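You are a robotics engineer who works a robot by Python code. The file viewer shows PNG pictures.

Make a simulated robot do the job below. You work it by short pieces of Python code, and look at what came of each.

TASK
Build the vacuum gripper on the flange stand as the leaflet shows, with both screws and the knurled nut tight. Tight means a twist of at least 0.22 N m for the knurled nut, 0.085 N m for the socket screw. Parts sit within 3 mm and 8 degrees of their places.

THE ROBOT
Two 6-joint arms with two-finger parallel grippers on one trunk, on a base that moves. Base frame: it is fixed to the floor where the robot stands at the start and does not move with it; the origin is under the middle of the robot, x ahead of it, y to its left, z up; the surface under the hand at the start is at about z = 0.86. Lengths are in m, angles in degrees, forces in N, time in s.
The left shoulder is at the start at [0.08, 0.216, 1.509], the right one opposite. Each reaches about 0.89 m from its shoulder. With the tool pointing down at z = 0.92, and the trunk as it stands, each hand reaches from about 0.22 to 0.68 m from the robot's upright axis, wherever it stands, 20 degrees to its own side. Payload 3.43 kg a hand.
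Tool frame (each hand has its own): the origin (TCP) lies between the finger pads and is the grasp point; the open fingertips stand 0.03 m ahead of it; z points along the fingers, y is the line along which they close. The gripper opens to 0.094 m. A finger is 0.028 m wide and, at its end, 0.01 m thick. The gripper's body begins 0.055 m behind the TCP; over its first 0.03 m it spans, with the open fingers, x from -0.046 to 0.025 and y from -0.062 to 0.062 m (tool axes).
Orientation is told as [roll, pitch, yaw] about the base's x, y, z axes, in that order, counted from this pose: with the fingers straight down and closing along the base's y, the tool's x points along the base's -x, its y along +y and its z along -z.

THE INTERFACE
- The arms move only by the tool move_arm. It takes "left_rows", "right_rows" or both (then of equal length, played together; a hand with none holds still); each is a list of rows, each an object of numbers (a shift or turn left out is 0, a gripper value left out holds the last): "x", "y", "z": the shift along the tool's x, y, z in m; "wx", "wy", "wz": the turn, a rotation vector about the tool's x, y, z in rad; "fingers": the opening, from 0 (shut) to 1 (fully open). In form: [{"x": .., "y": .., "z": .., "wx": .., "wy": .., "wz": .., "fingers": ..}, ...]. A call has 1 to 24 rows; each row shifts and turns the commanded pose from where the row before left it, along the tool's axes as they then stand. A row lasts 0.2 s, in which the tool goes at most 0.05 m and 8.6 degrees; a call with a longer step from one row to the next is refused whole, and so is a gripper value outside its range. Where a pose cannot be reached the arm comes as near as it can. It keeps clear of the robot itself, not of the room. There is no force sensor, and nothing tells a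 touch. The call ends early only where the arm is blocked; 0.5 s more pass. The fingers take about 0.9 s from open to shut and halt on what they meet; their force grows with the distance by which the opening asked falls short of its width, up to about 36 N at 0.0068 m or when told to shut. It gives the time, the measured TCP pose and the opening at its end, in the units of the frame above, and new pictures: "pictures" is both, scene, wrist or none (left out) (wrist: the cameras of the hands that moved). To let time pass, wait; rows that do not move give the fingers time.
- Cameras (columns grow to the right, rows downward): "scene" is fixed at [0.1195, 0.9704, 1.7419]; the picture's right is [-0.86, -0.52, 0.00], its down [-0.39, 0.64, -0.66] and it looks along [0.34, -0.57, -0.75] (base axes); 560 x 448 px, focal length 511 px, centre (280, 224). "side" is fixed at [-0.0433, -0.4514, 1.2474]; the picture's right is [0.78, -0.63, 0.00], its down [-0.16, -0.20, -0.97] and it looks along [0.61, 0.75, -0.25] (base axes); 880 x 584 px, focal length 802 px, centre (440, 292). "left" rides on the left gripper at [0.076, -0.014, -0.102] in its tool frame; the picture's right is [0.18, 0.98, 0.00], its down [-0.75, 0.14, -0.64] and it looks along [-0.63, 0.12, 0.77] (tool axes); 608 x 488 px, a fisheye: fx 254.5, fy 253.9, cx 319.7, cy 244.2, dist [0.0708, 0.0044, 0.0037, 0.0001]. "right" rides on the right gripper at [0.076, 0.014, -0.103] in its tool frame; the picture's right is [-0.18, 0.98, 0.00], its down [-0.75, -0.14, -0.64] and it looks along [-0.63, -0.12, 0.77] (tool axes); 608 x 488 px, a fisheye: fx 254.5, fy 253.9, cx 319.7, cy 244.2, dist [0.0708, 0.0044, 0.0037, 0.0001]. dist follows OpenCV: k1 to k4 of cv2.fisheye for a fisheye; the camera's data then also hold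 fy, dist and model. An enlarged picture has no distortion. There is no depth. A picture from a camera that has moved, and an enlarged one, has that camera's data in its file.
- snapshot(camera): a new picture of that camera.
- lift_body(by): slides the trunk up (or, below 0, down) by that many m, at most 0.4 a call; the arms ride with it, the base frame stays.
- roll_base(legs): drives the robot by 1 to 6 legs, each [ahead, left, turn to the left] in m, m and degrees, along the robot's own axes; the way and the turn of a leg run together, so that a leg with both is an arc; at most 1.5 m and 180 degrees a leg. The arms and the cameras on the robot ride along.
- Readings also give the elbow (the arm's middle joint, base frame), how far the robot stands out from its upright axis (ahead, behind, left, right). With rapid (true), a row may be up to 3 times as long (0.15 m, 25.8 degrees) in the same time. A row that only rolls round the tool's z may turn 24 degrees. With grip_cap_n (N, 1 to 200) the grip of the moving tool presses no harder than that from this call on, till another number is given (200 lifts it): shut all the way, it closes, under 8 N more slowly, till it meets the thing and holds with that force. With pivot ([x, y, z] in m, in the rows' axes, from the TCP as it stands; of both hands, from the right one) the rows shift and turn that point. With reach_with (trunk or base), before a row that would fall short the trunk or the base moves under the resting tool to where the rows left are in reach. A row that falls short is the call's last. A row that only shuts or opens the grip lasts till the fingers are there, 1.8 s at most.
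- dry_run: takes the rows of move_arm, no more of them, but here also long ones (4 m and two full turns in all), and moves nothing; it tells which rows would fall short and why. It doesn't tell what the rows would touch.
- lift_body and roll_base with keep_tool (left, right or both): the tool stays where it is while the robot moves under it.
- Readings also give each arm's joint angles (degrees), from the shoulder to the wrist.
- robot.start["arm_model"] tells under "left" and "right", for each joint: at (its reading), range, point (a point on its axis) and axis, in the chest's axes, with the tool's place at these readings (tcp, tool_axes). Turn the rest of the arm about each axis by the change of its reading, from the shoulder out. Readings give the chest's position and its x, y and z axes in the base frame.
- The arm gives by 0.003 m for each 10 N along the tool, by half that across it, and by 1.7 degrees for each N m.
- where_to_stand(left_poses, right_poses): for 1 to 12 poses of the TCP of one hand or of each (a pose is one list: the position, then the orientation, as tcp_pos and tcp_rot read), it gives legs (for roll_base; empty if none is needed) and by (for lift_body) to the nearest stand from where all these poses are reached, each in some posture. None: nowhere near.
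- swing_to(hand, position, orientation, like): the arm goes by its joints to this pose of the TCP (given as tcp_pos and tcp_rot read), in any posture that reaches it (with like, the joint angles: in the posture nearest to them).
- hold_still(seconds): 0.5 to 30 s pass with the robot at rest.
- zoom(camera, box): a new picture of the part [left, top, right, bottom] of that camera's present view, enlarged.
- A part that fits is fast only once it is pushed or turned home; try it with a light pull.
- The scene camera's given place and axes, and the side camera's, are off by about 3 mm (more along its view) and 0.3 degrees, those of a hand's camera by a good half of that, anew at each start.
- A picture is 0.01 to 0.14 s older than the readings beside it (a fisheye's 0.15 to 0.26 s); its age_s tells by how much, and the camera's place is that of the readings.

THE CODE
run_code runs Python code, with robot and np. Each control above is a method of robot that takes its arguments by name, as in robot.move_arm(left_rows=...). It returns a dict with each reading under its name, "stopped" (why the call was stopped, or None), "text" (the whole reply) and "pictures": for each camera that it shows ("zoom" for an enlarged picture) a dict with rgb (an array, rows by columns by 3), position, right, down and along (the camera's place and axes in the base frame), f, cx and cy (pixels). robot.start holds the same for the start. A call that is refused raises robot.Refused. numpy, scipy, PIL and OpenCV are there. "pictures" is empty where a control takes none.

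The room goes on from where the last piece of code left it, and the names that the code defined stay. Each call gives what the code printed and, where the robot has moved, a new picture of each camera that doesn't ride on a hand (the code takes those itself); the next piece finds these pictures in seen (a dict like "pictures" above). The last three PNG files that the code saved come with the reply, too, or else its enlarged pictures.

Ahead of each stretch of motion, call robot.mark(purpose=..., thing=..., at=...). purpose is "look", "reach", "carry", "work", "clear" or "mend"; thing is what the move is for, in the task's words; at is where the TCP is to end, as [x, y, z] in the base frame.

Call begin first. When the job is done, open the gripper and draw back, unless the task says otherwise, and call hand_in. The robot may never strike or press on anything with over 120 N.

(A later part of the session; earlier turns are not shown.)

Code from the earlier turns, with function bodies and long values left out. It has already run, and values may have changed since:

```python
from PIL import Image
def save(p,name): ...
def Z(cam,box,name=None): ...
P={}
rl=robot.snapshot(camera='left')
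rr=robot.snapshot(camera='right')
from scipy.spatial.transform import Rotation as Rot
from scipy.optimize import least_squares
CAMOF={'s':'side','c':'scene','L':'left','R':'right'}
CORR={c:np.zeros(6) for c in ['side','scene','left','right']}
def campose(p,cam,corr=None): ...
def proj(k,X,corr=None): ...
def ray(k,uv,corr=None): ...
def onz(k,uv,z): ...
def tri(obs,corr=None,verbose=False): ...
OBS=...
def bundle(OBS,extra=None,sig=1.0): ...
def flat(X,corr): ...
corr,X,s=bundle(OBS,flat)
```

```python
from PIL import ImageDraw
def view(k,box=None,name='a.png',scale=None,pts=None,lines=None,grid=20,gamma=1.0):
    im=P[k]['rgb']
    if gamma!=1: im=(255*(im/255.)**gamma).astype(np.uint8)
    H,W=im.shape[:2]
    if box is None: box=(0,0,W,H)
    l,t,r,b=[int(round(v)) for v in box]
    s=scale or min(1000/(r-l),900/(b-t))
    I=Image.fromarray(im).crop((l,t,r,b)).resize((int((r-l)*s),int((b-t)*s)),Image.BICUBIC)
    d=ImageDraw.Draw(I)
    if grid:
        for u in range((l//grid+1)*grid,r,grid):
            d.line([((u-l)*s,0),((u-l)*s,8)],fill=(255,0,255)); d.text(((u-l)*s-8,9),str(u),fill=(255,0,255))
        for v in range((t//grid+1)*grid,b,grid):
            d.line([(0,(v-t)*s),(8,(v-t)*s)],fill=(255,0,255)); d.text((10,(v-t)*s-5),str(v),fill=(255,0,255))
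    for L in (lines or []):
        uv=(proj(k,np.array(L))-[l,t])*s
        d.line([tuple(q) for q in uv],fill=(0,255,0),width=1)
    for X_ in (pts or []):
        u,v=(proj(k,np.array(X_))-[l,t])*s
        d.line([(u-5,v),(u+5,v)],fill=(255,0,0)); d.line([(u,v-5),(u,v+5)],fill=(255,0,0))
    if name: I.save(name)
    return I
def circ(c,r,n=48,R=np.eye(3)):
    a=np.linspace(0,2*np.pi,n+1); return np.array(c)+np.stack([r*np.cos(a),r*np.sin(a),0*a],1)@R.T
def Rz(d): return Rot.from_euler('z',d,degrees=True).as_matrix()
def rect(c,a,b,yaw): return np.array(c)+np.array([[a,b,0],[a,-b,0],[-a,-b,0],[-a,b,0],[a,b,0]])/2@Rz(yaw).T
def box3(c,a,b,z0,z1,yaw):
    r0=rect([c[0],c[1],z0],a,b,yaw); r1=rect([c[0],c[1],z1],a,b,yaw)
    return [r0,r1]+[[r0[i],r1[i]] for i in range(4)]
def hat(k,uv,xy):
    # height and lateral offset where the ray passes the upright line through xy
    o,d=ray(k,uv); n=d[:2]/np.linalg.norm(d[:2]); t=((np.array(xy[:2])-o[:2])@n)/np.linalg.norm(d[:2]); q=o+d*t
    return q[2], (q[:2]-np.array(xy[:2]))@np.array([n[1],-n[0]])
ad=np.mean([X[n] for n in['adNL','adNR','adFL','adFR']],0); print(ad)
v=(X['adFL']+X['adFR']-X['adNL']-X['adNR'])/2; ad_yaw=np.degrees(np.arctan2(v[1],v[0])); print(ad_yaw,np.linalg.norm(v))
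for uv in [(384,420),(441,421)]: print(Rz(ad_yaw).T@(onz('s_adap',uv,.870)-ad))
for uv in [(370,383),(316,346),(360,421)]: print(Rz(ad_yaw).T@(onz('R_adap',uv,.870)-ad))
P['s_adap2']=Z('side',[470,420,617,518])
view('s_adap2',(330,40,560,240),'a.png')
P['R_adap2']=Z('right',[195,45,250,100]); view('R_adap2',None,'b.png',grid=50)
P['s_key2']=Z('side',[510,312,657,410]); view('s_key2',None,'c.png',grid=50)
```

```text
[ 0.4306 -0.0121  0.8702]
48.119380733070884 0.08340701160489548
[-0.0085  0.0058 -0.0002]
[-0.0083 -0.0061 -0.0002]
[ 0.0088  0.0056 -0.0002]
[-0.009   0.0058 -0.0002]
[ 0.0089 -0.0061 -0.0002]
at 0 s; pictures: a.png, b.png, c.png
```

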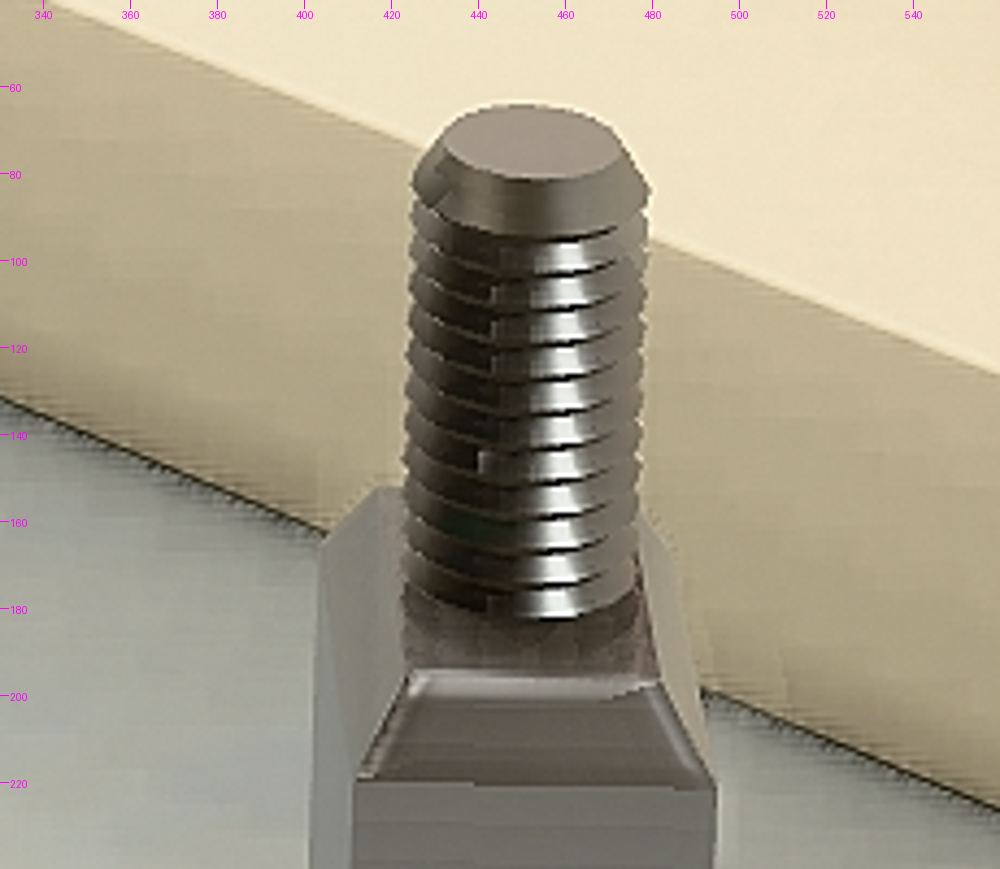

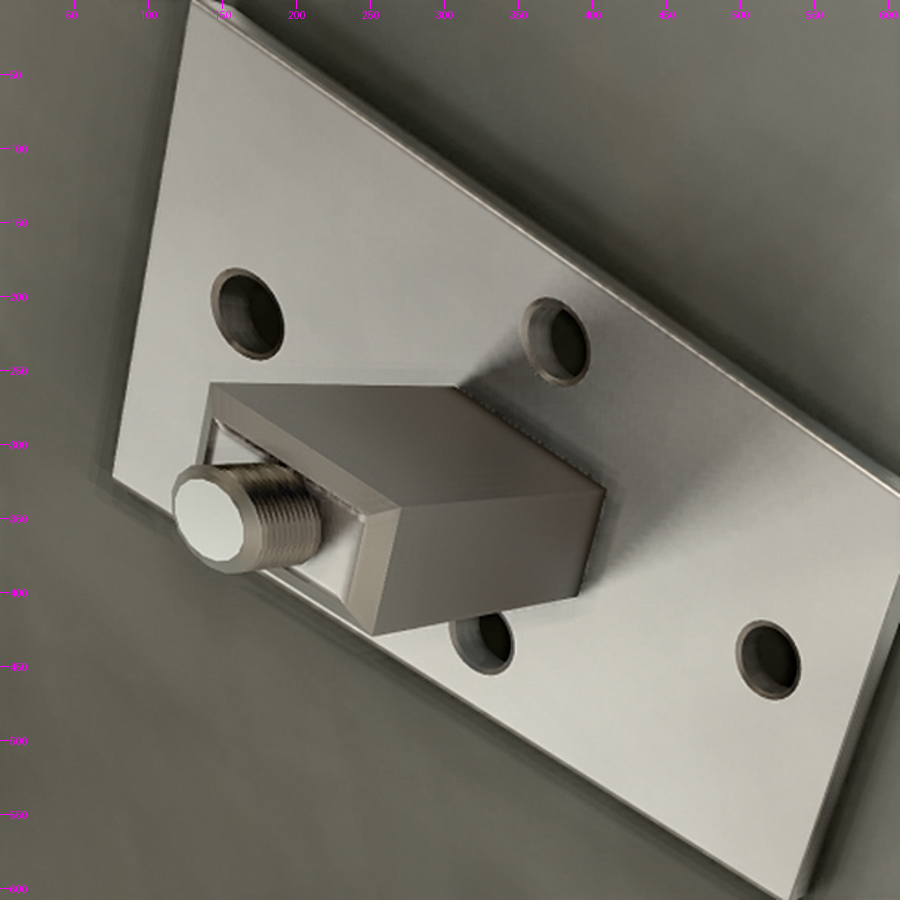

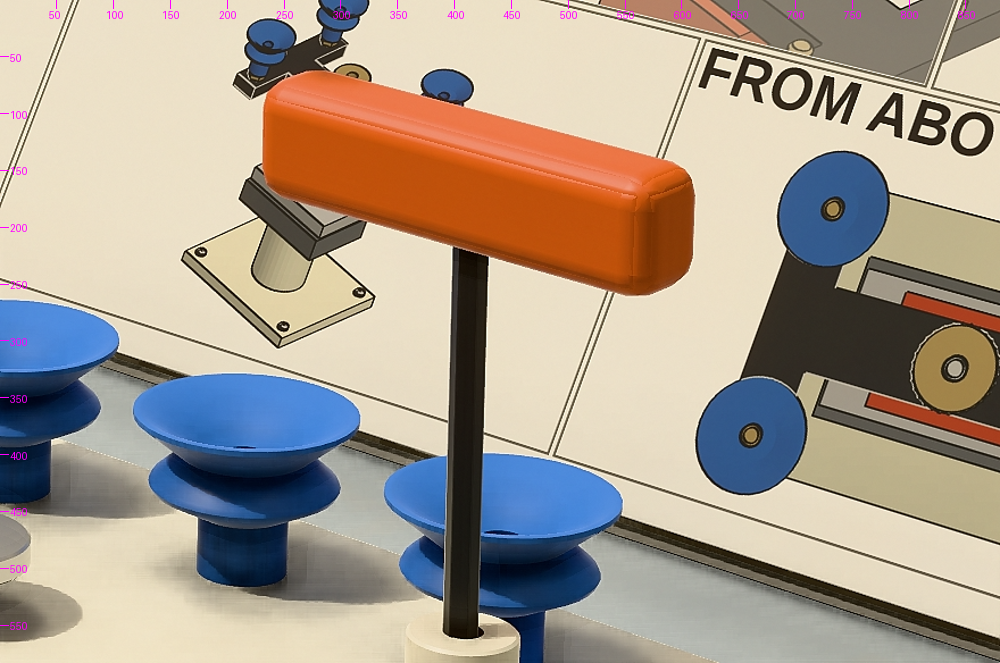

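```python
u=Rz(ad_yaw)[:,0]
print('col top',hat('s_adap2',(452,195),ad-0.007*u),'chamfer start',hat('s_adap2',(453,220),ad-0.009*u),'stud top',hat('s_adap2',(450,72.5),ad))
print('stud w',hat('s_adap2',(424,120),ad),hat('s_adap2',(479,120),ad))
P['c_key']=Z('scene',[265,95,359,170]); view('c_key',None,'a.png',grid=50)
P['R_key']=Z('right',[275,145,365,225]); view('R_key',None,'b.png',grid=50)
P['R_scr']=Z('right',[405,110,475,170]); view('R_scr',None,'c.png',grid=50,gamma=0.6)
```

```text
col top (np.float64(0.9392630898141354), np.float64(-2.4076490166753125e-05)) chamfer start (np.float64(0.9363228183928367), np.float64(5.922748224193695e-05)) stud top (np.float64(0.955152213610366), np.float64(-0.0002744331806898932))
stud w (np.float64(0.9474880639244729), np.float64(-0.0037821714202514573)) (np.float64(0.9479877207829754), np.float64(0.004109836629321682))
at 0 s; pictures: a.png, b.png, c.png
```

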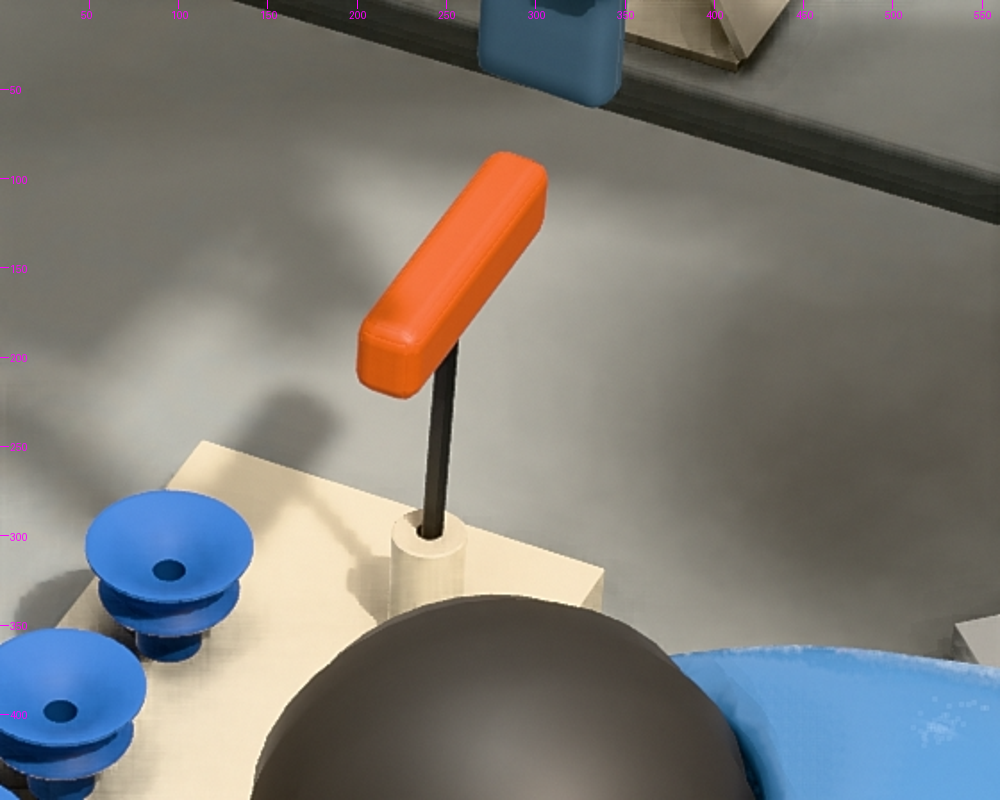

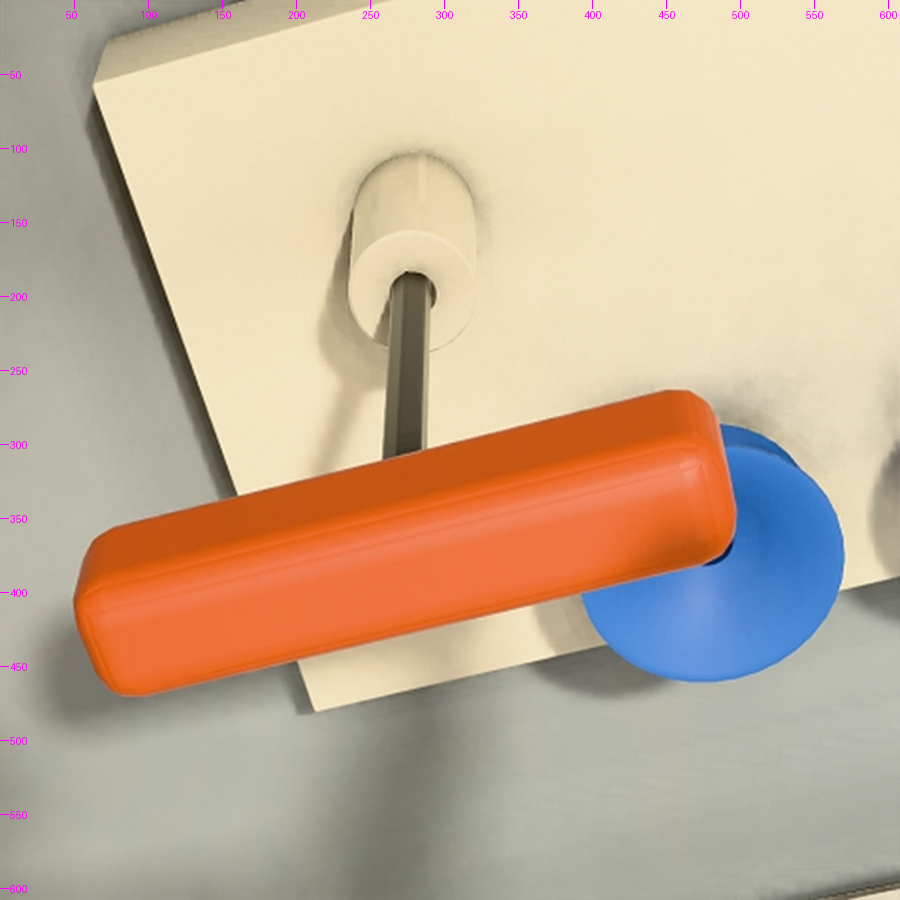

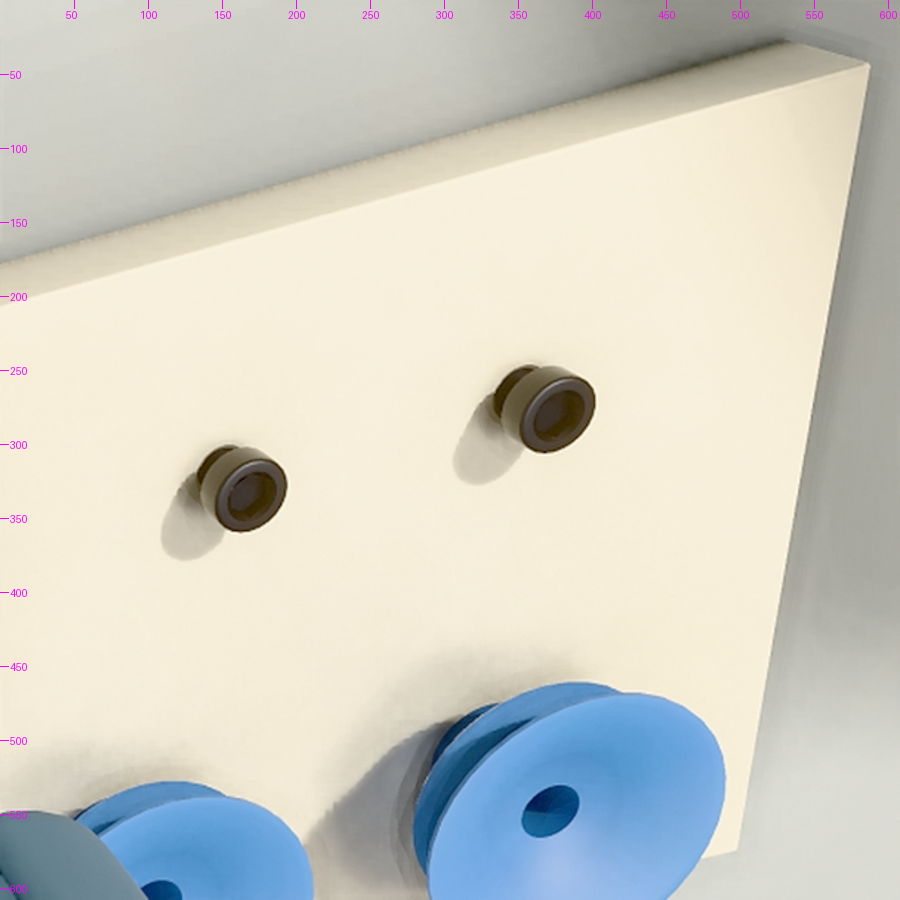

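```python
OBS.update({
'tr1':{'s_key':(463,568),'R_key':(63,57),'c_key':(338,318)},
'tr2':{'s_key':(708,444),'R_key':(213,480),'c_key':(114,247)},
'tr3':{'R_scr':(587,43),'c_tray':(283,424)},
'tr4':{'R_scr':(498,574),'c_tray':(75,345)},
'khold':{'s_key':(409,377),'R_key':(279,198),'c_key':(240,297)},
'cup1':{'s_tray':(346.5,94),'c_tray':(162.5,266)},
'cup2':{'s_tray':(534.5,155),'c_tray':(219,192)},
'cup3':{'s_tray':(738,220.5),'c_tray':(273,123)},
'cup4':{'s_key':(436,294),'c_tray':(324,57)},
})
def flat2(X,corr):
    r=[flat(X,corr)]
    for g in [['tr1','tr2','tr3','tr4'],['cup1','cup2','cup3','cup4']]:
        z=np.array([X[n][2] for n in g]); r.append((z-z.mean())/0.0002)
    return np.concatenate(r)
corr,X,s=bundle(OBS,flat2); CORR.update(corr); print(CORR,s.cost)
for n in list(OBS)[-9:]+['hR','hL','scr1','scr2','wpin']: print(n,X[n],{k:np.round(proj(k,X[n])-uv,1).tolist() for k,uv in OBS[n].items()})
f=lambda *a: np.round(np.array(hat(*a))*1000,1)
print('cup lip',f('s_tray',(257,94),X['cup1']),f('s_tray',(436,94),X['cup1']),'bellows',f('s_tray',(270,155),X['cup1']),f('s_tray',(422,155),X['cup1']),'neck',f('s_tray',(310,222),X['cup1']),f('s_tray',(381,222),X['cup1']))
print('screw',f('s_tray',(152,229),X['scr1']),f('s_tray',(196,229),X['scr1']),f('s_tray',(153,255),X['scr1']),f('s_tray',(160,280),X['scr1']),f('s_tray',(188,280),X['scr1']))
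print('washer',f('s_tray',(414,328),X['wpin']),f('s_tray',(552,328),X['wpin']),f('s_tray',(414,349),X['wpin']),f('s_tray',(448,394),X['wpin']),f('s_tray',(517,394),X['wpin']),f('s_tray',(461,327),X['wpin']))
print('nut',f('s_frame',(548,419),X['nut']),f('s_frame',(666,419),X['nut']),f('s_frame',(549,455),X['nut']),f('s_frame',(573,476),X['nut']),f('s_frame',(643,476),X['nut']))
print('sleeve',f('s_frame',(128,105),X['slv']),f('s_frame',(231,105),X['slv']),f('s_frame',(143,104),X['slv']),f('s_frame',(216,104),X['slv']),f('s_frame',(133,217),X['slv']))
print('nipple',f('s_frame',(271,337),X['fr2']),f('s_frame',(298,337),X['fr2']),f('s_frame',(271,374),X['fr2']),f('s_frame',(258,388),X['fr2']))
print('frame top',tri({'s_frame':(261,405),'c_frame':(419,231)}),tri({'s_frame':(686,343),'c_frame':(264,92)}))
print('key',f('s_key2',(399,222),X['khold']),f('s_key2',(429,222),X['khold']),f('s_key2',(391,555),X['khold']),f('s_key2',(421,555),X['khold']))
rd=np.mean([X['rd%d'%i] for i in(1,2,3,4)],0); v=X['rd1']+X['rd4']-X['rd2']-X['rd3']; rd_yaw=np.degrees(np.arctan2(v[1],v[0])); print('red',rd,rd_yaw,np.linalg.norm(v)/2,np.linalg.norm(X['rd1']-X['rd4']))
for uv in [(268,174),(313,184),(290,245),(245,235)]: print(Rz(rd_yaw).T@(onz('c_red',uv,rd[2])-rd))
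fr=np.mean([X['fr%d'%i] for i in(1,2,3,4)],0); v=X['fr3']+X['fr4']-X['fr1']-X['fr2']; fr_yaw=np.degrees(np.arctan2(v[1],v[0])); print('frame',fr,fr_yaw,np.linalg.norm(v)/2,np.linalg.norm(X['fr1']-X['fr2']))
for uv in [(237,206),(267,236),(239,256),(209,227),(197,142),(346,285),(286,331),(137,185),(419,231),(454,264)]: print(Rz(fr_yaw).T@(onz('c_frame',uv,.868)-fr))
st=np.mean([X[n] for n in ['stA','stB','stC','stD']],0); v=X['stB']+X['stC']-X['stA']-X['stD']; st_yaw=np.degrees(np.arctan2(v[1],v[0])); print('stand',st,st_yaw)
```

```text
{'side': array([0.0026, 0.0007, 0.002 , 0.0014, 0.001 , 0.0022]), 'scene': array([-0.0006,  0.0004, -0.0019, -0.0028,  0.0016,  0.0005]), 'left': array([-0.0008, -0.0009, -0.    ,  0.0009, -0.0006,  0.0001]), 'right': array([ 0.0009,  0.0002, -0.0041, -0.0023, -0.0001,  0.0016])} 34.83633606472615
tr1 [0.5537 0.0399 0.8806] {'s_key': [-0.8, -0.1], 'R_key': [-0.6, 0.8], 'c_key': [0.0, 0.9]}
tr2 [0.6624 0.0482 0.8806] {'s_key': [0.2, -0.5], 'R_key': [-0.3, -0.4], 'c_key': [-0.5, 0.2]}
tr3 [0.5325 0.318  0.8806] {'R_scr': [-0.1, -0.4], 'c_tray': [-1.0, -0.7]}
tr4 [0.6413 0.3264 0.8806] {'R_scr': [-0.2, -0.2], 'c_tray': [-0.4, 0.2]}
khold [0.5801 0.0819 0.9106] {'s_key': [1.2, -0.8], 'R_key': [0.2, -0.4], 'c_key': [0.5, 1.4]}
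cup1 [0.6181 0.2849 0.9101] {'s_tray': [-0.4, 0.2], 'c_tray': [-0.4, -1.2]}
cup2 [0.6224 0.2293 0.9102] {'s_tray': [-0.2, 0.3], 'c_tray': [-0.3, -0.5]}
cup3 [0.6266 0.1737 0.9102] {'s_tray': [-0.3, 0.7], 'c_tray': [-0.7, -0.8]}
cup4 [0.6307 0.1176 0.9101] {'s_key': [-0.2, -0.1], 'c_tray': [0.0, -0.8]}
hR [0.4389 0.4304 0.93  ] {'s_stand': [0.5, -0.1], 'L_stand': [0.3, -0.6]}
hL [0.4343 0.4919 0.93  ] {'s_stand': [0.3, 0.3], 'L_stand': [0.1, -0.6], 'c_stand': [-0.4, 0.0]}
scr1 [0.5648 0.2802 0.8927] {'s_tray': [0.3, 0.1], 'c_tray': [1.1, 0.2], 'R_tray': [1.1, 0.8]}
scr2 [0.5678 0.2406 0.8928] {'s_tray': [0.0, 0.3], 'c_tray': [0.9, 0.3], 'R_tray': [0.8, 1.2]}
wpin [0.5719 0.1913 0.8964] {'s_tray': [0.3, -0.1], 'c_tray': [0.5, 0.4], 'R_tray': [0.5, 0.1]}
cup lip [910.  -19.8] [910.6  19.9] bellows [895.7 -16.8] [896.3  17. ] neck [879.9  -7.8] [880.2   8.1]
screw [892.3  -4.8] [892.3   4.7] [886.3  -4.6] [880.6  -3.1] [880.6   3. ]
washer [894.8 -13.7] [895.6  14. ] [890.3 -13.6] [880.7  -6.6] [881.1   7.3] [895.2  -4.3]
nut [876.  -15.1] [875.4  15.4] [866.3 -15. ] [860.4  -8.9] [860.    9.2]
sleeve [896.5 -15.6] [895.2  16. ] [896.6 -11. ] [895.7  11.4] [860.5 -15.6]
nipple [884.3  -3.5] [884.    3.6] [873.9  -3.9] [870.2  -7.5]
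frame top [0.584  0.5785 0.8709] [0.6981 0.5495 0.8695]
key [973.8  -3.9] [974.1   1.3] [910.5  -2.8] [910.9   2.6]
red [0.4674 0.7144 0.8836] 107.5625817108366 0.05128421419583939 0.03927114098791427
[-0.0097 -0.0069  0.    ]
[-0.0098  0.0073  0.    ]
[0.01   0.0073 0.    ]
[ 0.0102 -0.0067  0.    ]
frame [0.6589 0.6096 0.8848] -12.056263917088534 0.12375852615124808 0.07943513881513335
[ 0.0124 -0.0078 -0.0168]
[-0.0082 -0.0071 -0.0168]
[-0.0077  0.0064 -0.0168]
[ 0.0123  0.0062 -0.0168]
[ 0.0504 -0.0159 -0.0168]
[-0.0497 -0.0143 -0.0168]
[-0.0493  0.0151 -0.0168]
[ 0.0506  0.0138 -0.0168]
[-0.0509 -0.0505 -0.0168]
[-0.0733 -0.0499 -0.0168]
stand [0.4365 0.4611 0.9299] 94.4192719939183
at 0 s; pictures: none, as the robot has not moved
```

```python
P['c0']=robot.start['pictures']['scene']; P['s0']=robot.start['pictures']['side']
P['c_base']=Z('scene',[290,220,560,448],'a.png')
P['s_base']=Z('side',[0,300,420,584],'b.png')
for uv in [(313,447),(360,340),(410,232)]: print('edge',onz('c0',uv,.86))
for uv in [(5,310),(100,388),(330,555)]: print('edge s',onz('s0',uv,.86))
print('leaflet',onz('c0',(175,231),.862),onz('c0',(262,128),.862),onz('s0',(699,421),.862),onz('s0',(452,341),.862), tri({'c0':(207,26),'s0':(782,186)}))
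```

```text
edge [0.2183 0.6997 0.86  ]
edge [0.2359 0.4791 0.86  ]
edge [0.2551 0.1718 0.86  ]
edge s [0.2173 1.0917 0.86  ]
edge s [0.2318 0.5969 0.86  ]
edge s [0.2642 0.075  0.86  ]
leaflet [0.7134 0.4468 0.862 ] [0.7448 0.0284 0.862 ] [0.7439 0.0374 0.862 ] [0.7123 0.4527 0.862 ] [0.8874 0.0426 1.1256]
at 0 s; pictures: a.png, b.png
```

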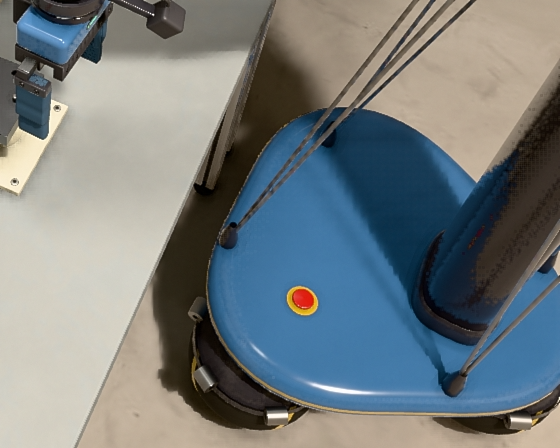

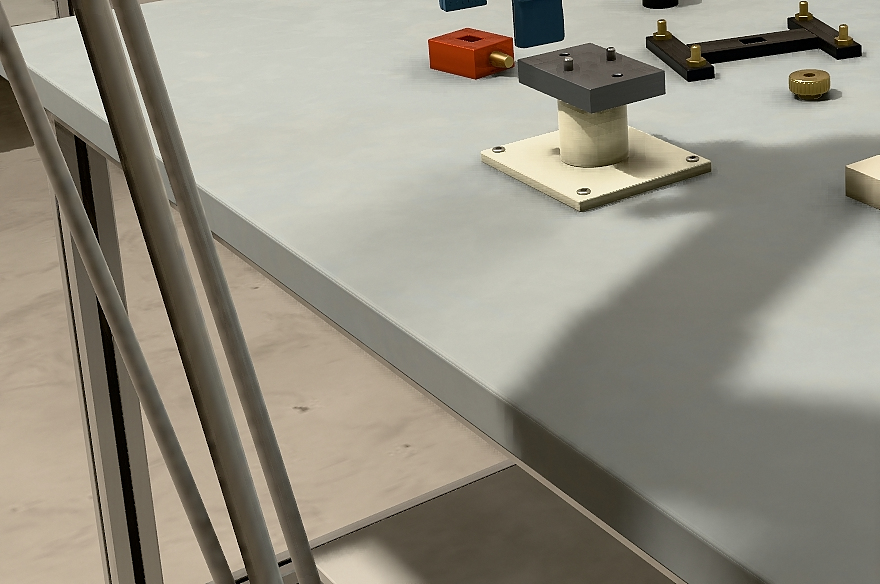

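```python
print('leg foot',onz('c_base',(203,190),0.0), 'wheel',onz('c_base',(192,305),0.10),onz('c_base',(195,370),0.08))
for z in (0.2,0.25,0.3): print(z,'base rim',onz('c_base',(208,290),z),onz('c_base',(262,150),z),'strut foot',onz('c_base',(228,243),z))
for z in (0.1,0.15,0.2,0.25,0.3,0.4): print(z,'shelf',onz('s_base',(312,548),z),onz('s_base',(515,463),z))
for x in (0.25,0.27,0.29,0.31):
    o,d=ray('s_base',(85,145)); print(o+d*(x-o[0])/d[0])
AM=robot.start['arm_model']
def fk(h,q):
    m=AM[h]; T=np.eye(4)
    for i in range(7):
        ax=np.array(m['axis'][i]); 
        if not ax.any(): continue
        R=Rot.from_rotvec(ax/np.linalg.norm(ax)*np.radians(q[i]-m['at'][i])).as_matrix(); p=np.array(m['point'][i])
        A=np.eye(4); A[:3,:3]=R; A[:3,3]=p-R@p; T=T@A
    E=np.eye(4); E[:3,:3]=np.array(m['tool_axes']).T; E[:3,3]=m['tcp']
    return T@E
R0=np.diag([-1.,1,-1])
def RT(yaw,pitch=0,roll=0): return Rot.from_euler('xyz',[roll,pitch,yaw],degrees=True).as_matrix()@R0
def ik(h,p,R,chest,q0=None,head=0):
    m=AM[h]; idx=[0,1,3,4,5,6]; lo=np.array(m['range'])[idx,0]; hi=np.array(m['range'])[idx,1]
    pl=Rz(-head)@(np.array(p)-chest); Rl=Rz(-head)@R
    if q0 is None:
        s=1 if h=='left' else -1
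        a=np.degrees(np.arctan2(pl[1]-s*.2156,pl[0]-.08)); yaw=np.degrees(np.arctan2(-Rl[1,0],-Rl[0,0]))
        q0=[s*a,25,0,70,0,-95,np.clip(s*((yaw-a+180)%360-180),-170,170)]
    def res(x):
        q=np.zeros(7); q[idx]=x; T=fk(h,q)
        return np.concatenate([(T[:3,3]-pl)*1000,Rot.from_matrix(T[:3,:3]@Rl.T).as_rotvec()*300])
    s=least_squares(res,np.clip(np.array(q0,float)[idx],lo+.01,hi-.01),bounds=(lo,hi))
    q=np.zeros(7); q[idx]=s.x
    return np.round(q,1),round(float(np.linalg.norm(s.fun)),1)
for base in [(-0.02,0.33)]:
    ch=np.array([base[0],base[1],1.508])
    for n,p,y in [('adap',[.4306,-.012,.93],48),('st',[.4365,.461,1.02],94),('scr1',[.565,.28,.915],0),('key',[.58,.082,.99],90),('keyup',[.58,.082,1.05],90),('hR',[.439,.43,1.085],0),('hL',[.434,.492,1.085],0),('hL',[.434,.492,.975],0)]:
        print(base,n,ik('right',p,RT(y),ch))
```

```text
leg foot [ 0.3314 -0.1307  0.    ] wheel [0.2424 0.1536 0.1   ] [0.192  0.2469 0.08  ]
0.2 base rim [0.2231 0.1659 0.2   ] [ 0.249  -0.1371  0.2   ] strut foot [0.2285 0.0694 0.2   ]
0.25 base rim [0.2198 0.192  0.25  ] [ 0.2448 -0.1011  0.25  ] strut foot [0.225  0.0987 0.25  ]
0.3 base rim [0.2164 0.2181 0.3   ] [ 0.2406 -0.0652  0.3   ] strut foot [0.2214 0.1279 0.3   ]
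0.1 shelf [0.4972 1.3439 0.1   ] [0.7709 1.3666 0.1   ]
0.15 shelf [0.4737 1.2656 0.15  ] [0.7356 1.2873 0.15  ]
0.2 shelf [0.4503 1.1873 0.2   ] [0.7002 1.208  0.2   ]
0.25 shelf [0.4269 1.109  0.25  ] [0.6648 1.1286 0.25  ]
0.3 shelf [0.4034 1.0306 0.3   ] [0.6294 1.0493 0.3   ]
0.4 shelf [0.3565 0.874  0.4   ] [0.5587 0.8907 0.4   ]
[0.25   1.0299 0.7567]
[0.27   1.1321 0.7229]
[0.29   1.2342 0.6892]
[0.31   1.3363 0.6554]
(-0.02, 0.33) adap (array([ 18.8,   5.6,   0. ,  88.1,  -0. , -93.7, -66.8]), 0.0)
(-0.02, 0.33) st (array([ -42.6,   26.2,    0. ,   75. ,    0. , -101.2,  -51.4]), 0.0)
(-0.02, 0.33) scr1 (array([-18.2,  33.3,   0. ,  44. ,   0. , -77.3,  18.2]), 0.0)
(-0.02, 0.33) key (array([  3.6,  27.8,   0. ,  67.1,   0. , -94.9, -93.6]), 0.0)
(-0.02, 0.33) keyup (array([   3.6,   28.4,    0. ,   76.8,    0. , -105.2,  -93.6]), 0.0)
(-0.02, 0.33) hR (array([ -39.8,   25.2,    0. ,   88.5,    0. , -113.7,   39.8]), 0.0)
(-0.02, 0.33) hL (array([ -45.3,   31.4,    0. ,   78.3,    0. , -109.6,   45.3]), 0.0)
(-0.02, 0.33) hL (array([-45.3,  30.1,   0. ,  60.5,   0. , -90.7,  45.3]), 0.0)
at 0 s; pictures: none, as the robot has not moved
```

```python
from scipy.spatial.transform import Slerp
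LAST=dict(robot.start)
def rpose(h,r=None):
    r=r or LAST; a=r[h+'_tcp_rot']; return np.array(r[h+'_tcp_pos'],float),RT(a[2],a[1],a[0])
CMD={h:rpose(h) for h in('left','right')}
FING={'left':0.094,'right':0.094}
LOG=[]
def rpy(R): return Rot.from_matrix(R@R0).as_euler('xyz',degrees=True)
def path(h,wps,vmax=0.04,wmax=8.0,blend=0.03,ease=True,start=None,f0=None):
    p0,Rr=start or CMD[h]; ps=[p0]; Rs=[Rr]; fs=[FING[h] if f0 is None else f0]
    for w in wps:
        ps.append(np.array(w[0],float) if w[0] is not None else ps[-1]); Rs.append(w[1] if len(w)>1 and w[1] is not None else Rs[-1]); fs.append(w[2] if len(w)>2 and w[2] is not None else fs[-1])
    ps=np.array(ps); n=len(ps); sl=Slerp(range(n),Rot.from_matrix(Rs))
    ts=np.linspace(0,n-1,200*(n-1)+1); Pp=np.stack([np.interp(ts,range(n),ps[:,i]) for i in range(3)],1)
    for i in range(1,n-1):
        la=np.linalg.norm(ps[i]-ps[i-1]); lb=np.linalg.norm(ps[i+1]-ps[i])
        if min(la,lb)<1e-6 or blend<=0: continue
        a=min(blend/la,.45); b=min(blend/lb,.45); A=ps[i]+(ps[i-1]-ps[i])*a; B=ps[i]+(ps[i+1]-ps[i])*b
        m=(ts>i-a)&(ts<i+b); u=np.where(ts[m]<i,(ts[m]-(i-a))/a/2,.5+(ts[m]-i)/b/2)[:,None]
        Pp[m]=(1-u)**2*A+2*u*(1-u)*ps[i]+u**2*B
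    RR=sl(ts); c=np.maximum(np.linalg.norm(np.diff(Pp,axis=0),axis=1)/vmax,np.degrees((RR[:-1].inv()*RR[1:]).magnitude())/wmax)+1e-9
    S=np.concatenate([[0],np.cumsum(c)]); L=S[-1]
    N=max(1,int(np.ceil(L-1e-6)))
    w=np.ones(N)
    if ease and L>0.6:
        N=int(np.ceil(L+1.05)); w=np.ones(N); w[0]=.55; w[-1]=.4
    sk=np.cumsum(w)/w.sum()*L; tk=np.interp(sk,S,ts); tk[-1]=n-1
    return [(np.array([np.interp(t,ts,Pp[:,i]) for i in range(3)]),sl(t).as_matrix(),float(np.interp(t,range(n),fs))) for t in tk]
def torows(h,poses):
    p,R=CMD[h]; rows=[]; f=FING[h]
    for q,Q,g in poses:
        d=R.T@(q-p); w=Rot.from_matrix(R.T@Q).as_rotvec()
        row={k:float(v) for k,v in zip(['x','y','z','wx','wy','wz'],list(d)+list(w)) if abs(v)>1e-7}
        if g is not None and abs(g-f)>1e-7: row['fingers']=float(np.clip(g/0.094,0,1)); f=g
        if not row: row={'x':0.0}
        rows.append(row); p,R=q,Q
    return rows,(p,R),f
def report(h,r):
    p,R=rpose(h,r); print(h,'t=%.1f'%r['time'],'pos',p,'rot',r[h+'_tcp_rot'],'err mm',np.round((p-CMD[h][0])*1000,1),'deg',np.round(np.degrees(Rot.from_matrix(R@CMD[h][1].T).as_rotvec()),1),'gap',r[h+'_finger_gap'],'q',r[h+'_joint angles'],'chest',r['chest position'],'STOP' if r['stopped'] else '',r['stopped'] or '')
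def play(h,poses,quiet=False,**kw):
    global LAST
    for i in range(0,len(poses),24):
        rows,end,f=torows(h,poses[i:i+24])
        r=robot.move_arm(**{h+'_rows':rows},**kw); LAST=r; CMD[h]=end; FING[h]=f; LOG.append((h,end,r))
        if r['stopped'] or not quiet: report(h,r)
        if r['stopped']: print(r['text']); raise RuntimeError('stopped')
    return r
def go(h,wps,vmax=0.04,wmax=8.0,blend=0.03,ease=True,**kw): return play(h,path(h,wps,vmax,wmax,blend,ease),**kw)
def dry(h,wps,**k):
    rows,_,_=torows(h,path(h,wps,**k)[:24]); r=robot.dry_run(**{h+'_rows':rows}); print(r['text'])
def grip(h,g,**kw): return play(h,[(CMD[h][0],CMD[h][1],g)],**kw)
def snap(cam,k):
    P[k]=robot.snapshot(camera=cam)['pictures'][cam]; return P[k]
def Zat(cam,k,Xw,w=None,name=None):
    # enlarged picture round a world point
    kk={'side':'s0','scene':'c0','left':'L_','right':'R_'}[cam]
    if cam in('left','right'): snap(cam,kk)
    u,v=proj(kk,np.array(Xw,float)); H,W=P[kk]['rgb'].shape[:2]
    w=w or {'side':147,'scene':94}.get(cam,100); hh=w*H/W if cam in('side','scene') else w
    l=int(np.clip(u-w/2,0,W-w)); t=int(np.clip(v-hh/2,0,H-hh))
    P[k]=Z(cam,[l,t,l+int(w),t+int(round(hh))],name); P[k]['read']=LAST; return P[k]
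ad=np.mean([X[n] for n in['adNL','adNR','adFL','adFR']],0)
w=[([ad[0],ad[1],1.0],RT(ad_yaw),0.04)]
dry('right',w)
robot.mark(purpose='reach',thing='adapter plate with column',at=[float(ad[0]),float(ad[1]),0.925])
r=go('right',w); print(r['text'])
snap('right','R1'); save(P['R1'],'a.png')
Zat('right','R_ad3',ad+[0,0,0.04],170,'b.png')
Zat('side','s_ad3',ad+[0,0,0.09],200,'c.png')
p,R=rpose('right'); print(R.T@(P['R1']['position']-p))
```

```text
every row is in reach
right t=2.0 pos [ 0.4311 -0.0144  0.9992] rot [-0.1, -0.4, 48.3] err mm [ 0.6 -2.3 -0.8] deg [ 0.2 -0.3  0.2] gap 0.04 q [-29.9, 8.1, 0.0, 97.3, 0.1, -105.1, -18.2] chest [0.0008, 0.0, 1.508]  
time: 2.0
left_tcp_pos: [0.3732, 0.4528, 1.0001]
left_tcp_rot: [0.0, 0.0, 0.0]
left_finger_gap: 0.0938
left_joint angles: [39.1, 4.0, 0.0, 102.6, 0.0, -106.6, -39.1]
left_elbow: [0.1301, 0.2564, 1.1473]
right_tcp_pos: [0.4311, -0.0144, 0.9992]
right_tcp_rot: [-0.1, -0.4, 48.3]
right_finger_gap: 0.04
right_joint angles: [-29.9, 8.1, 0.0, 97.3, 0.1, -105.1, -18.2]
right_elbow: [0.1575, -0.1734, 1.1525]
right joints allow a turn about the tool's z of: [190.0, -150.0]
trunk travel left (down, up): [-0.84, 0.0]
robot x, y, heading: [0.0027, 0.0012, 0.2]
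stands out: [0.483, 0.332, 0.516, 0.311]
chest position: [0.0008, 0.0, 1.508]
chest axes: [[1.0, 0.0, -0.0002], [0.0, 1.0, -0.0001], [0.0002, 0.0001, 1.0]]
[ 0.0756  0.015  -0.1019]
at 2 s; pictures: scene, side, a.png, b.png, c.png
```

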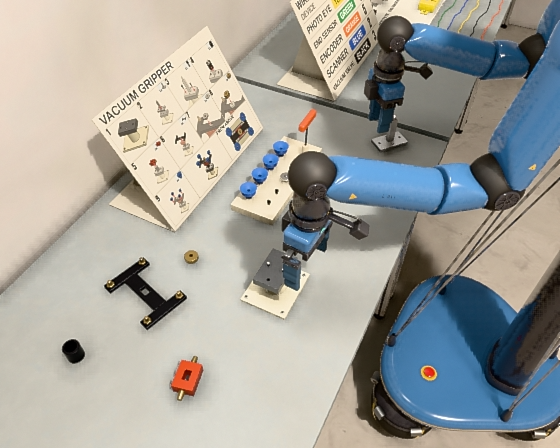

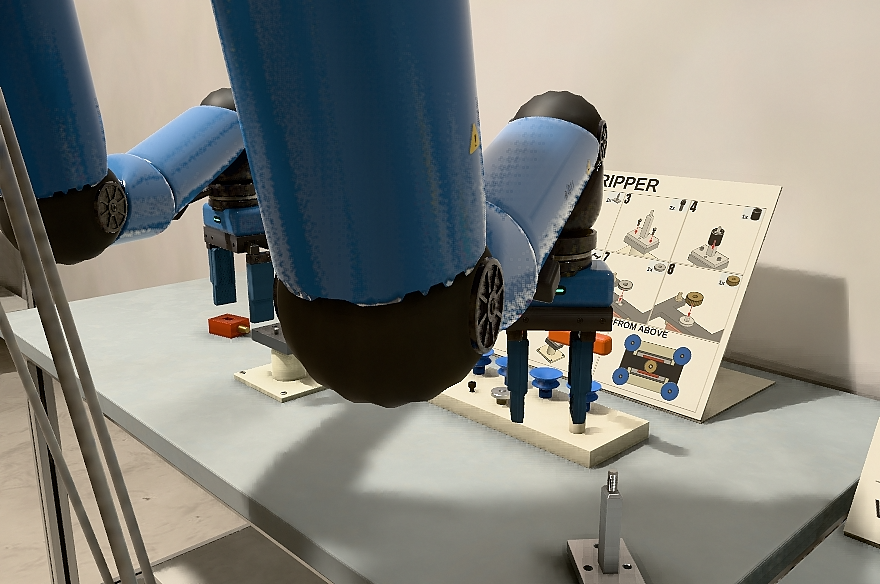

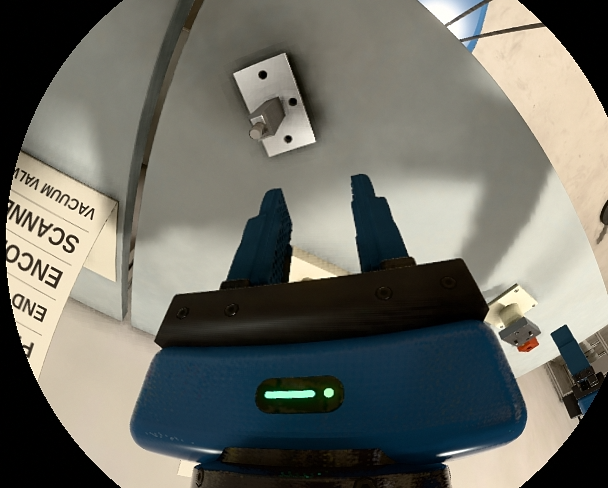

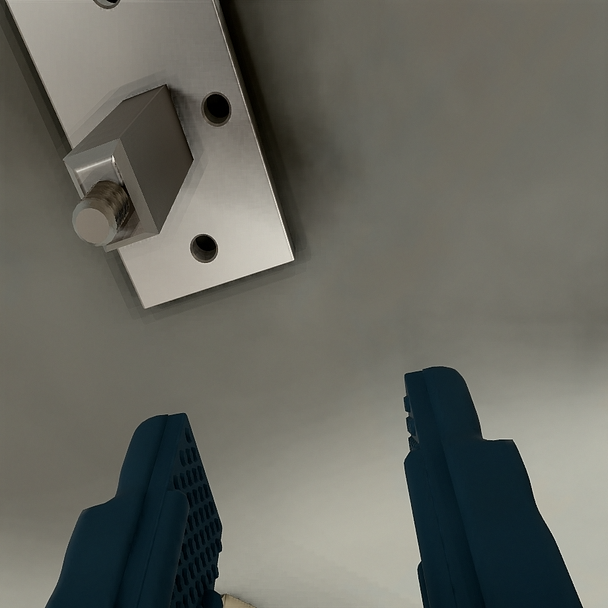

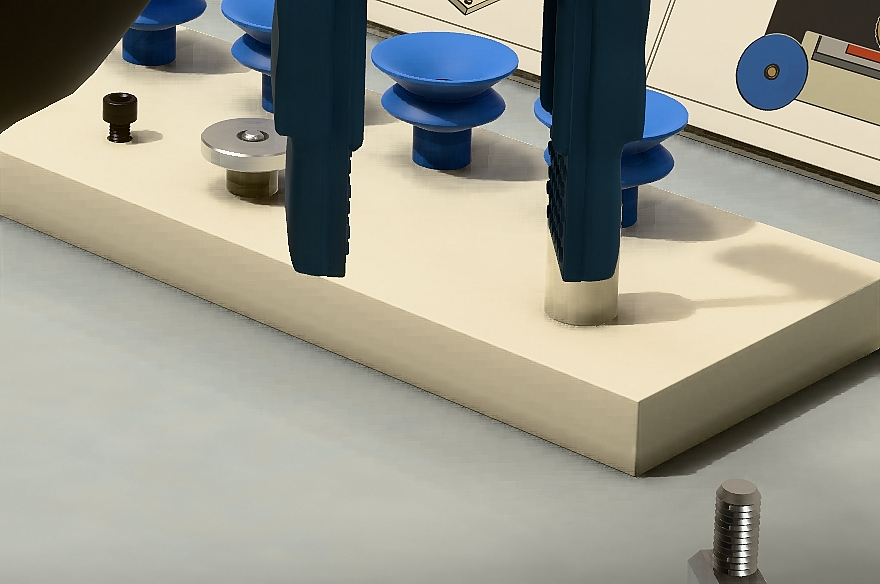

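```python
P['R_ad4']=Z('right',[215,42,335,162],'a.png')
P['s_ad4']=Z('side',[520,460,706,584],'b.png')
P['c_ad4']=Z('scene',[345,100,439,175],'c.png')
for k in ['scene','side']:
    a=robot.start['pictures'][k]['rgb'].astype(int); b=seen[k]['rgb'].astype(int)
    print(k,seen[k]['position'])
```

```text
scene [0.1195 0.9704 1.7419]
side [-0.0433 -0.4514  1.2474]
at 2 s; pictures: a.png, b.png, c.png
```

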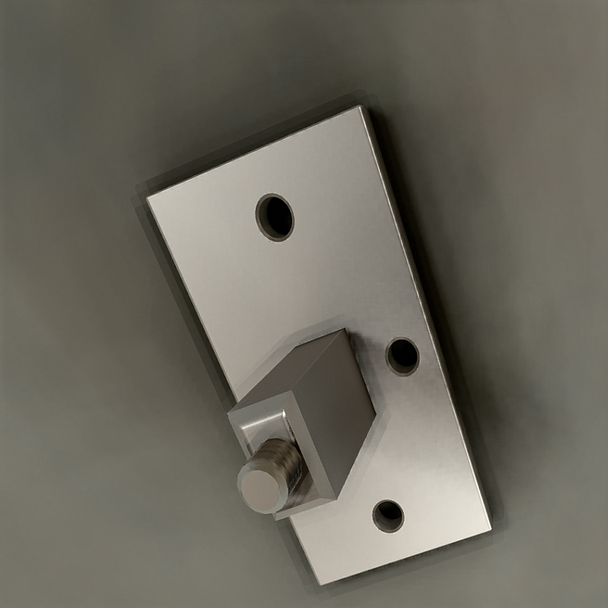

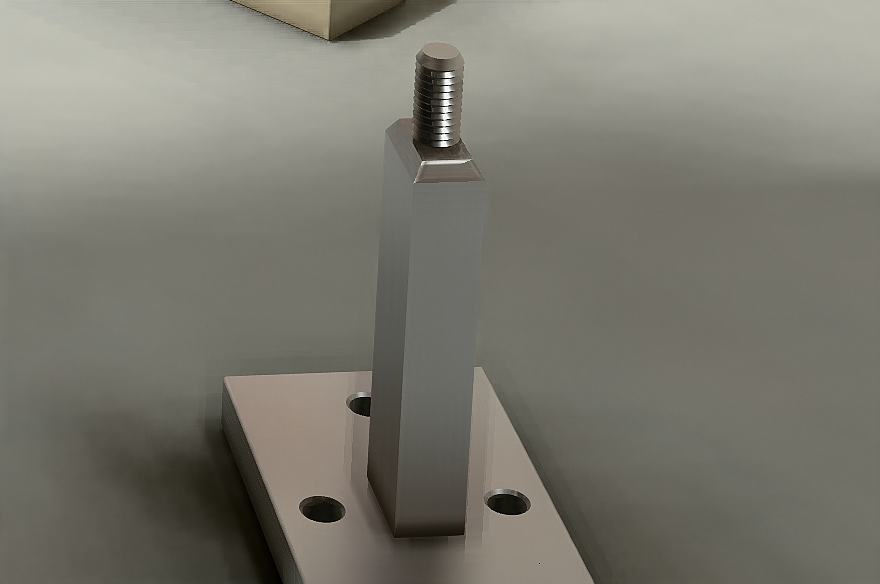

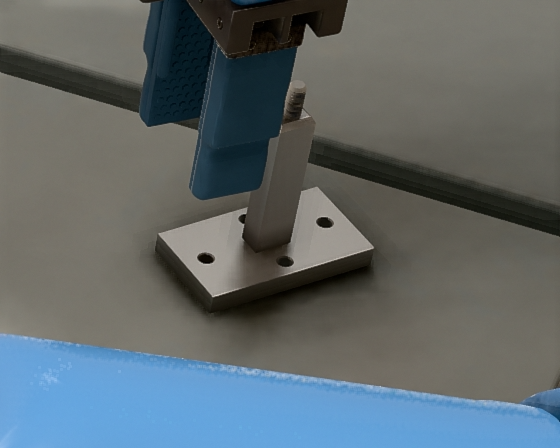

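```python
OBS.update({
'a2NL':{'R_ad4':(359,105),'c_ad4':(374,248)},
'a2NR':{'R_ad4':(147,198),'c_ad4':(317,187)},
'a2FL':{'R_ad4':(491,530),'c_ad4':(212,298),'s_ad4':(223,377)},
'a2FR':{'R_ad4':(321,585),'c_ad4':(158,234),'s_ad4':(482,367)},
'a2hN':{'R_ad4':(275,217.5),'c_ad4':(325,222)},
'a2hL':{'R_ad4':(402,357),'c_ad4':(285,261),'s_ad4':(322,509)},
'a2hF':{'R_ad4':(388,516),'c_ad4':(206,258)},
'a2top':{'R_ad4':(260,492),'c_ad4':(298,85),'s_ad4':(440,51)},
})
def flat3(X,corr):
    z=np.array([X[n][2] for n in ['a2NL','a2NR','a2FL','a2FR','a2hN','a2hL','a2hF']])
    return np.concatenate([flat2(X,corr),(z-X['adhN'][2])/0.0002])
corr2,X2,s=bundle(OBS,flat3); print(corr2,s.cost)
for n in list(OBS)[-8:]+['hR','hL','scr1','scr2']: print(n,X2[n],{k:np.round(proj(k,X2[n],corr2)-uv,1).tolist() for k,uv in OBS[n].items()})
for n in list(OBS)[-8:-1]: print(n,[ (k,onz(k,uv,.8702)) for k,uv in OBS[n].items()])
```

```text
{'side': array([-0.0201, -0.0106,  0.0207,  0.0041,  0.002 ,  0.0029]), 'scene': array([ 0.0117, -0.0019,  0.0117, -0.0016,  0.0073,  0.0025]), 'left': array([ 0.001 , -0.0032, -0.0204,  0.0018,  0.0005,  0.0012]), 'right': array([ 0.0044, -0.0107, -0.0273, -0.0007,  0.0026,  0.0057])} 161.05276683064292
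a2NL [ 0.3563 -0.0969  0.893 ] {'R_ad4': [0.3, -0.5], 'c_ad4': [-2.0, -0.5]}
a2NR [ 0.3926 -0.1225  0.8931] {'R_ad4': [-0.1, -0.4], 'c_ad4': [-1.3, 1.1]}
a2FL [ 0.4023 -0.0321  0.8928] {'R_ad4': [1.6, 0.5], 'c_ad4': [1.5, -1.9], 's_ad4': [0.7, -0.2]}
a2FR [ 0.4389 -0.0584  0.893 ] {'R_ad4': [-2.1, 1.5], 'c_ad4': [1.4, -0.6], 's_ad4': [-1.3, 0.4]}
a2hN [ 0.3804 -0.1014  0.8931] {'R_ad4': [-0.2, -0.4], 'c_ad4': [-1.3, 1.3]}
a2hL [ 0.3852 -0.0689  0.8929] {'R_ad4': [-0.5, -0.5], 'c_ad4': [-0.5, 0.2], 's_ad4': [-0.3, -0.6]}
a2hF [ 0.4146 -0.0537  0.893 ] {'R_ad4': [-0.1, 0.5], 'c_ad4': [1.1, -0.0]}
a2top [ 0.3977 -0.0778  0.9742] {'R_ad4': [-0.2, -0.1], 'c_ad4': [-0.2, 0.4], 's_ad4': [-0.1, -0.2]}
hR [0.4188 0.4298 0.9499] {'s_stand': [0.5, -0.2], 'L_stand': [0.3, -0.7]}
hL [0.4145 0.4892 0.95  ] {'s_stand': [0.3, 0.5], 'L_stand': [0.3, -0.5], 'c_stand': [-0.3, -0.1]}
scr1 [0.5394 0.2842 0.9142] {'s_tray': [-0.1, 0.0], 'c_tray': [1.0, 0.2], 'R_tray': [0.5, 1.5]}
scr2 [0.5421 0.2458 0.9142] {'s_tray': [-0.1, 0.2], 'c_tray': [0.9, 0.3], 'R_tray': [0.5, 1.6]}
a2NL [('R_ad4', array([ 0.3786, -0.0874,  0.8702])), ('c_ad4', array([ 0.3763, -0.1145,  0.8702]))]
a2NR [('R_ad4', array([ 0.417 , -0.1144,  0.8702])), ('c_ad4', array([ 0.4147, -0.1419,  0.8702]))]
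a2FL [('R_ad4', array([ 0.427 , -0.0193,  0.8702])), ('c_ad4', array([ 0.4244, -0.0456,  0.8702])), ('s_ad4', array([ 0.4243, -0.0467,  0.8702]))]
a2FR [('R_ad4', array([ 0.4651, -0.0464,  0.8702])), ('c_ad4', array([ 0.4629, -0.0737,  0.8702])), ('s_ad4', array([ 0.4632, -0.074 ,  0.8702]))]
a2hN [('R_ad4', array([ 0.404 , -0.0922,  0.8702])), ('c_ad4', array([ 0.402 , -0.1203,  0.8702]))]
a2hL [('R_ad4', array([ 0.409 , -0.0577,  0.8702])), ('c_ad4', array([ 0.4068, -0.0856,  0.8702])), ('s_ad4', array([ 0.407 , -0.085 ,  0.8702]))]
a2hF [('R_ad4', array([ 0.4399, -0.0418,  0.8702])), ('c_ad4', array([ 0.4377, -0.0694,  0.8702]))]
at 2 s; pictures: none, as the robot has not moved
```

```python
print([(k,P[k]['age_s'],P[k]['position']) for k in ['R1','R_ad3','R_ad4','s_ad3','s_ad4','c_ad4']])
r=robot.hold_still(seconds=1.0); LAST=r; report('right',r)
P['R_ad5']=Z('right',[195,32,335,172],'a.png')
P['s_ad5']=Z('side',[520,460,706,584],'b.png')
P['c_ad5']=Z('scene',[345,100,439,175],'c.png')
print(P['R_ad5']['position'])
```

```text
[('R1', 0.214, array([ 0.369 , -0.0613,  1.1005])), ('R_ad3', 0.214, array([ 0.369 , -0.0613,  1.1005])), ('R_ad4', 0.214, array([ 0.369 , -0.0613,  1.1005])), ('s_ad3', 0.033, array([-0.0433, -0.4514,  1.2474])), ('s_ad4', 0.033, array([-0.0433, -0.4514,  1.2474])), ('c_ad4', 0.041, array([0.1195, 0.9704, 1.7419]))]
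right t=3.2 pos [ 0.4313 -0.014   0.9995] rot [0.0, -0.2, 48.1] err mm [ 0.8 -1.9 -0.5] deg [ 0.1 -0.1 -0. ] gap 0.04 q [-29.9, 8.2, 0.0, 97.3, 0.1, -105.2, -18.0] chest [0.0007, 0.0, 1.508]  
[ 0.3691 -0.0611  1.1007]
at 3 s; pictures: scene, side, a.png, b.png, c.png
```

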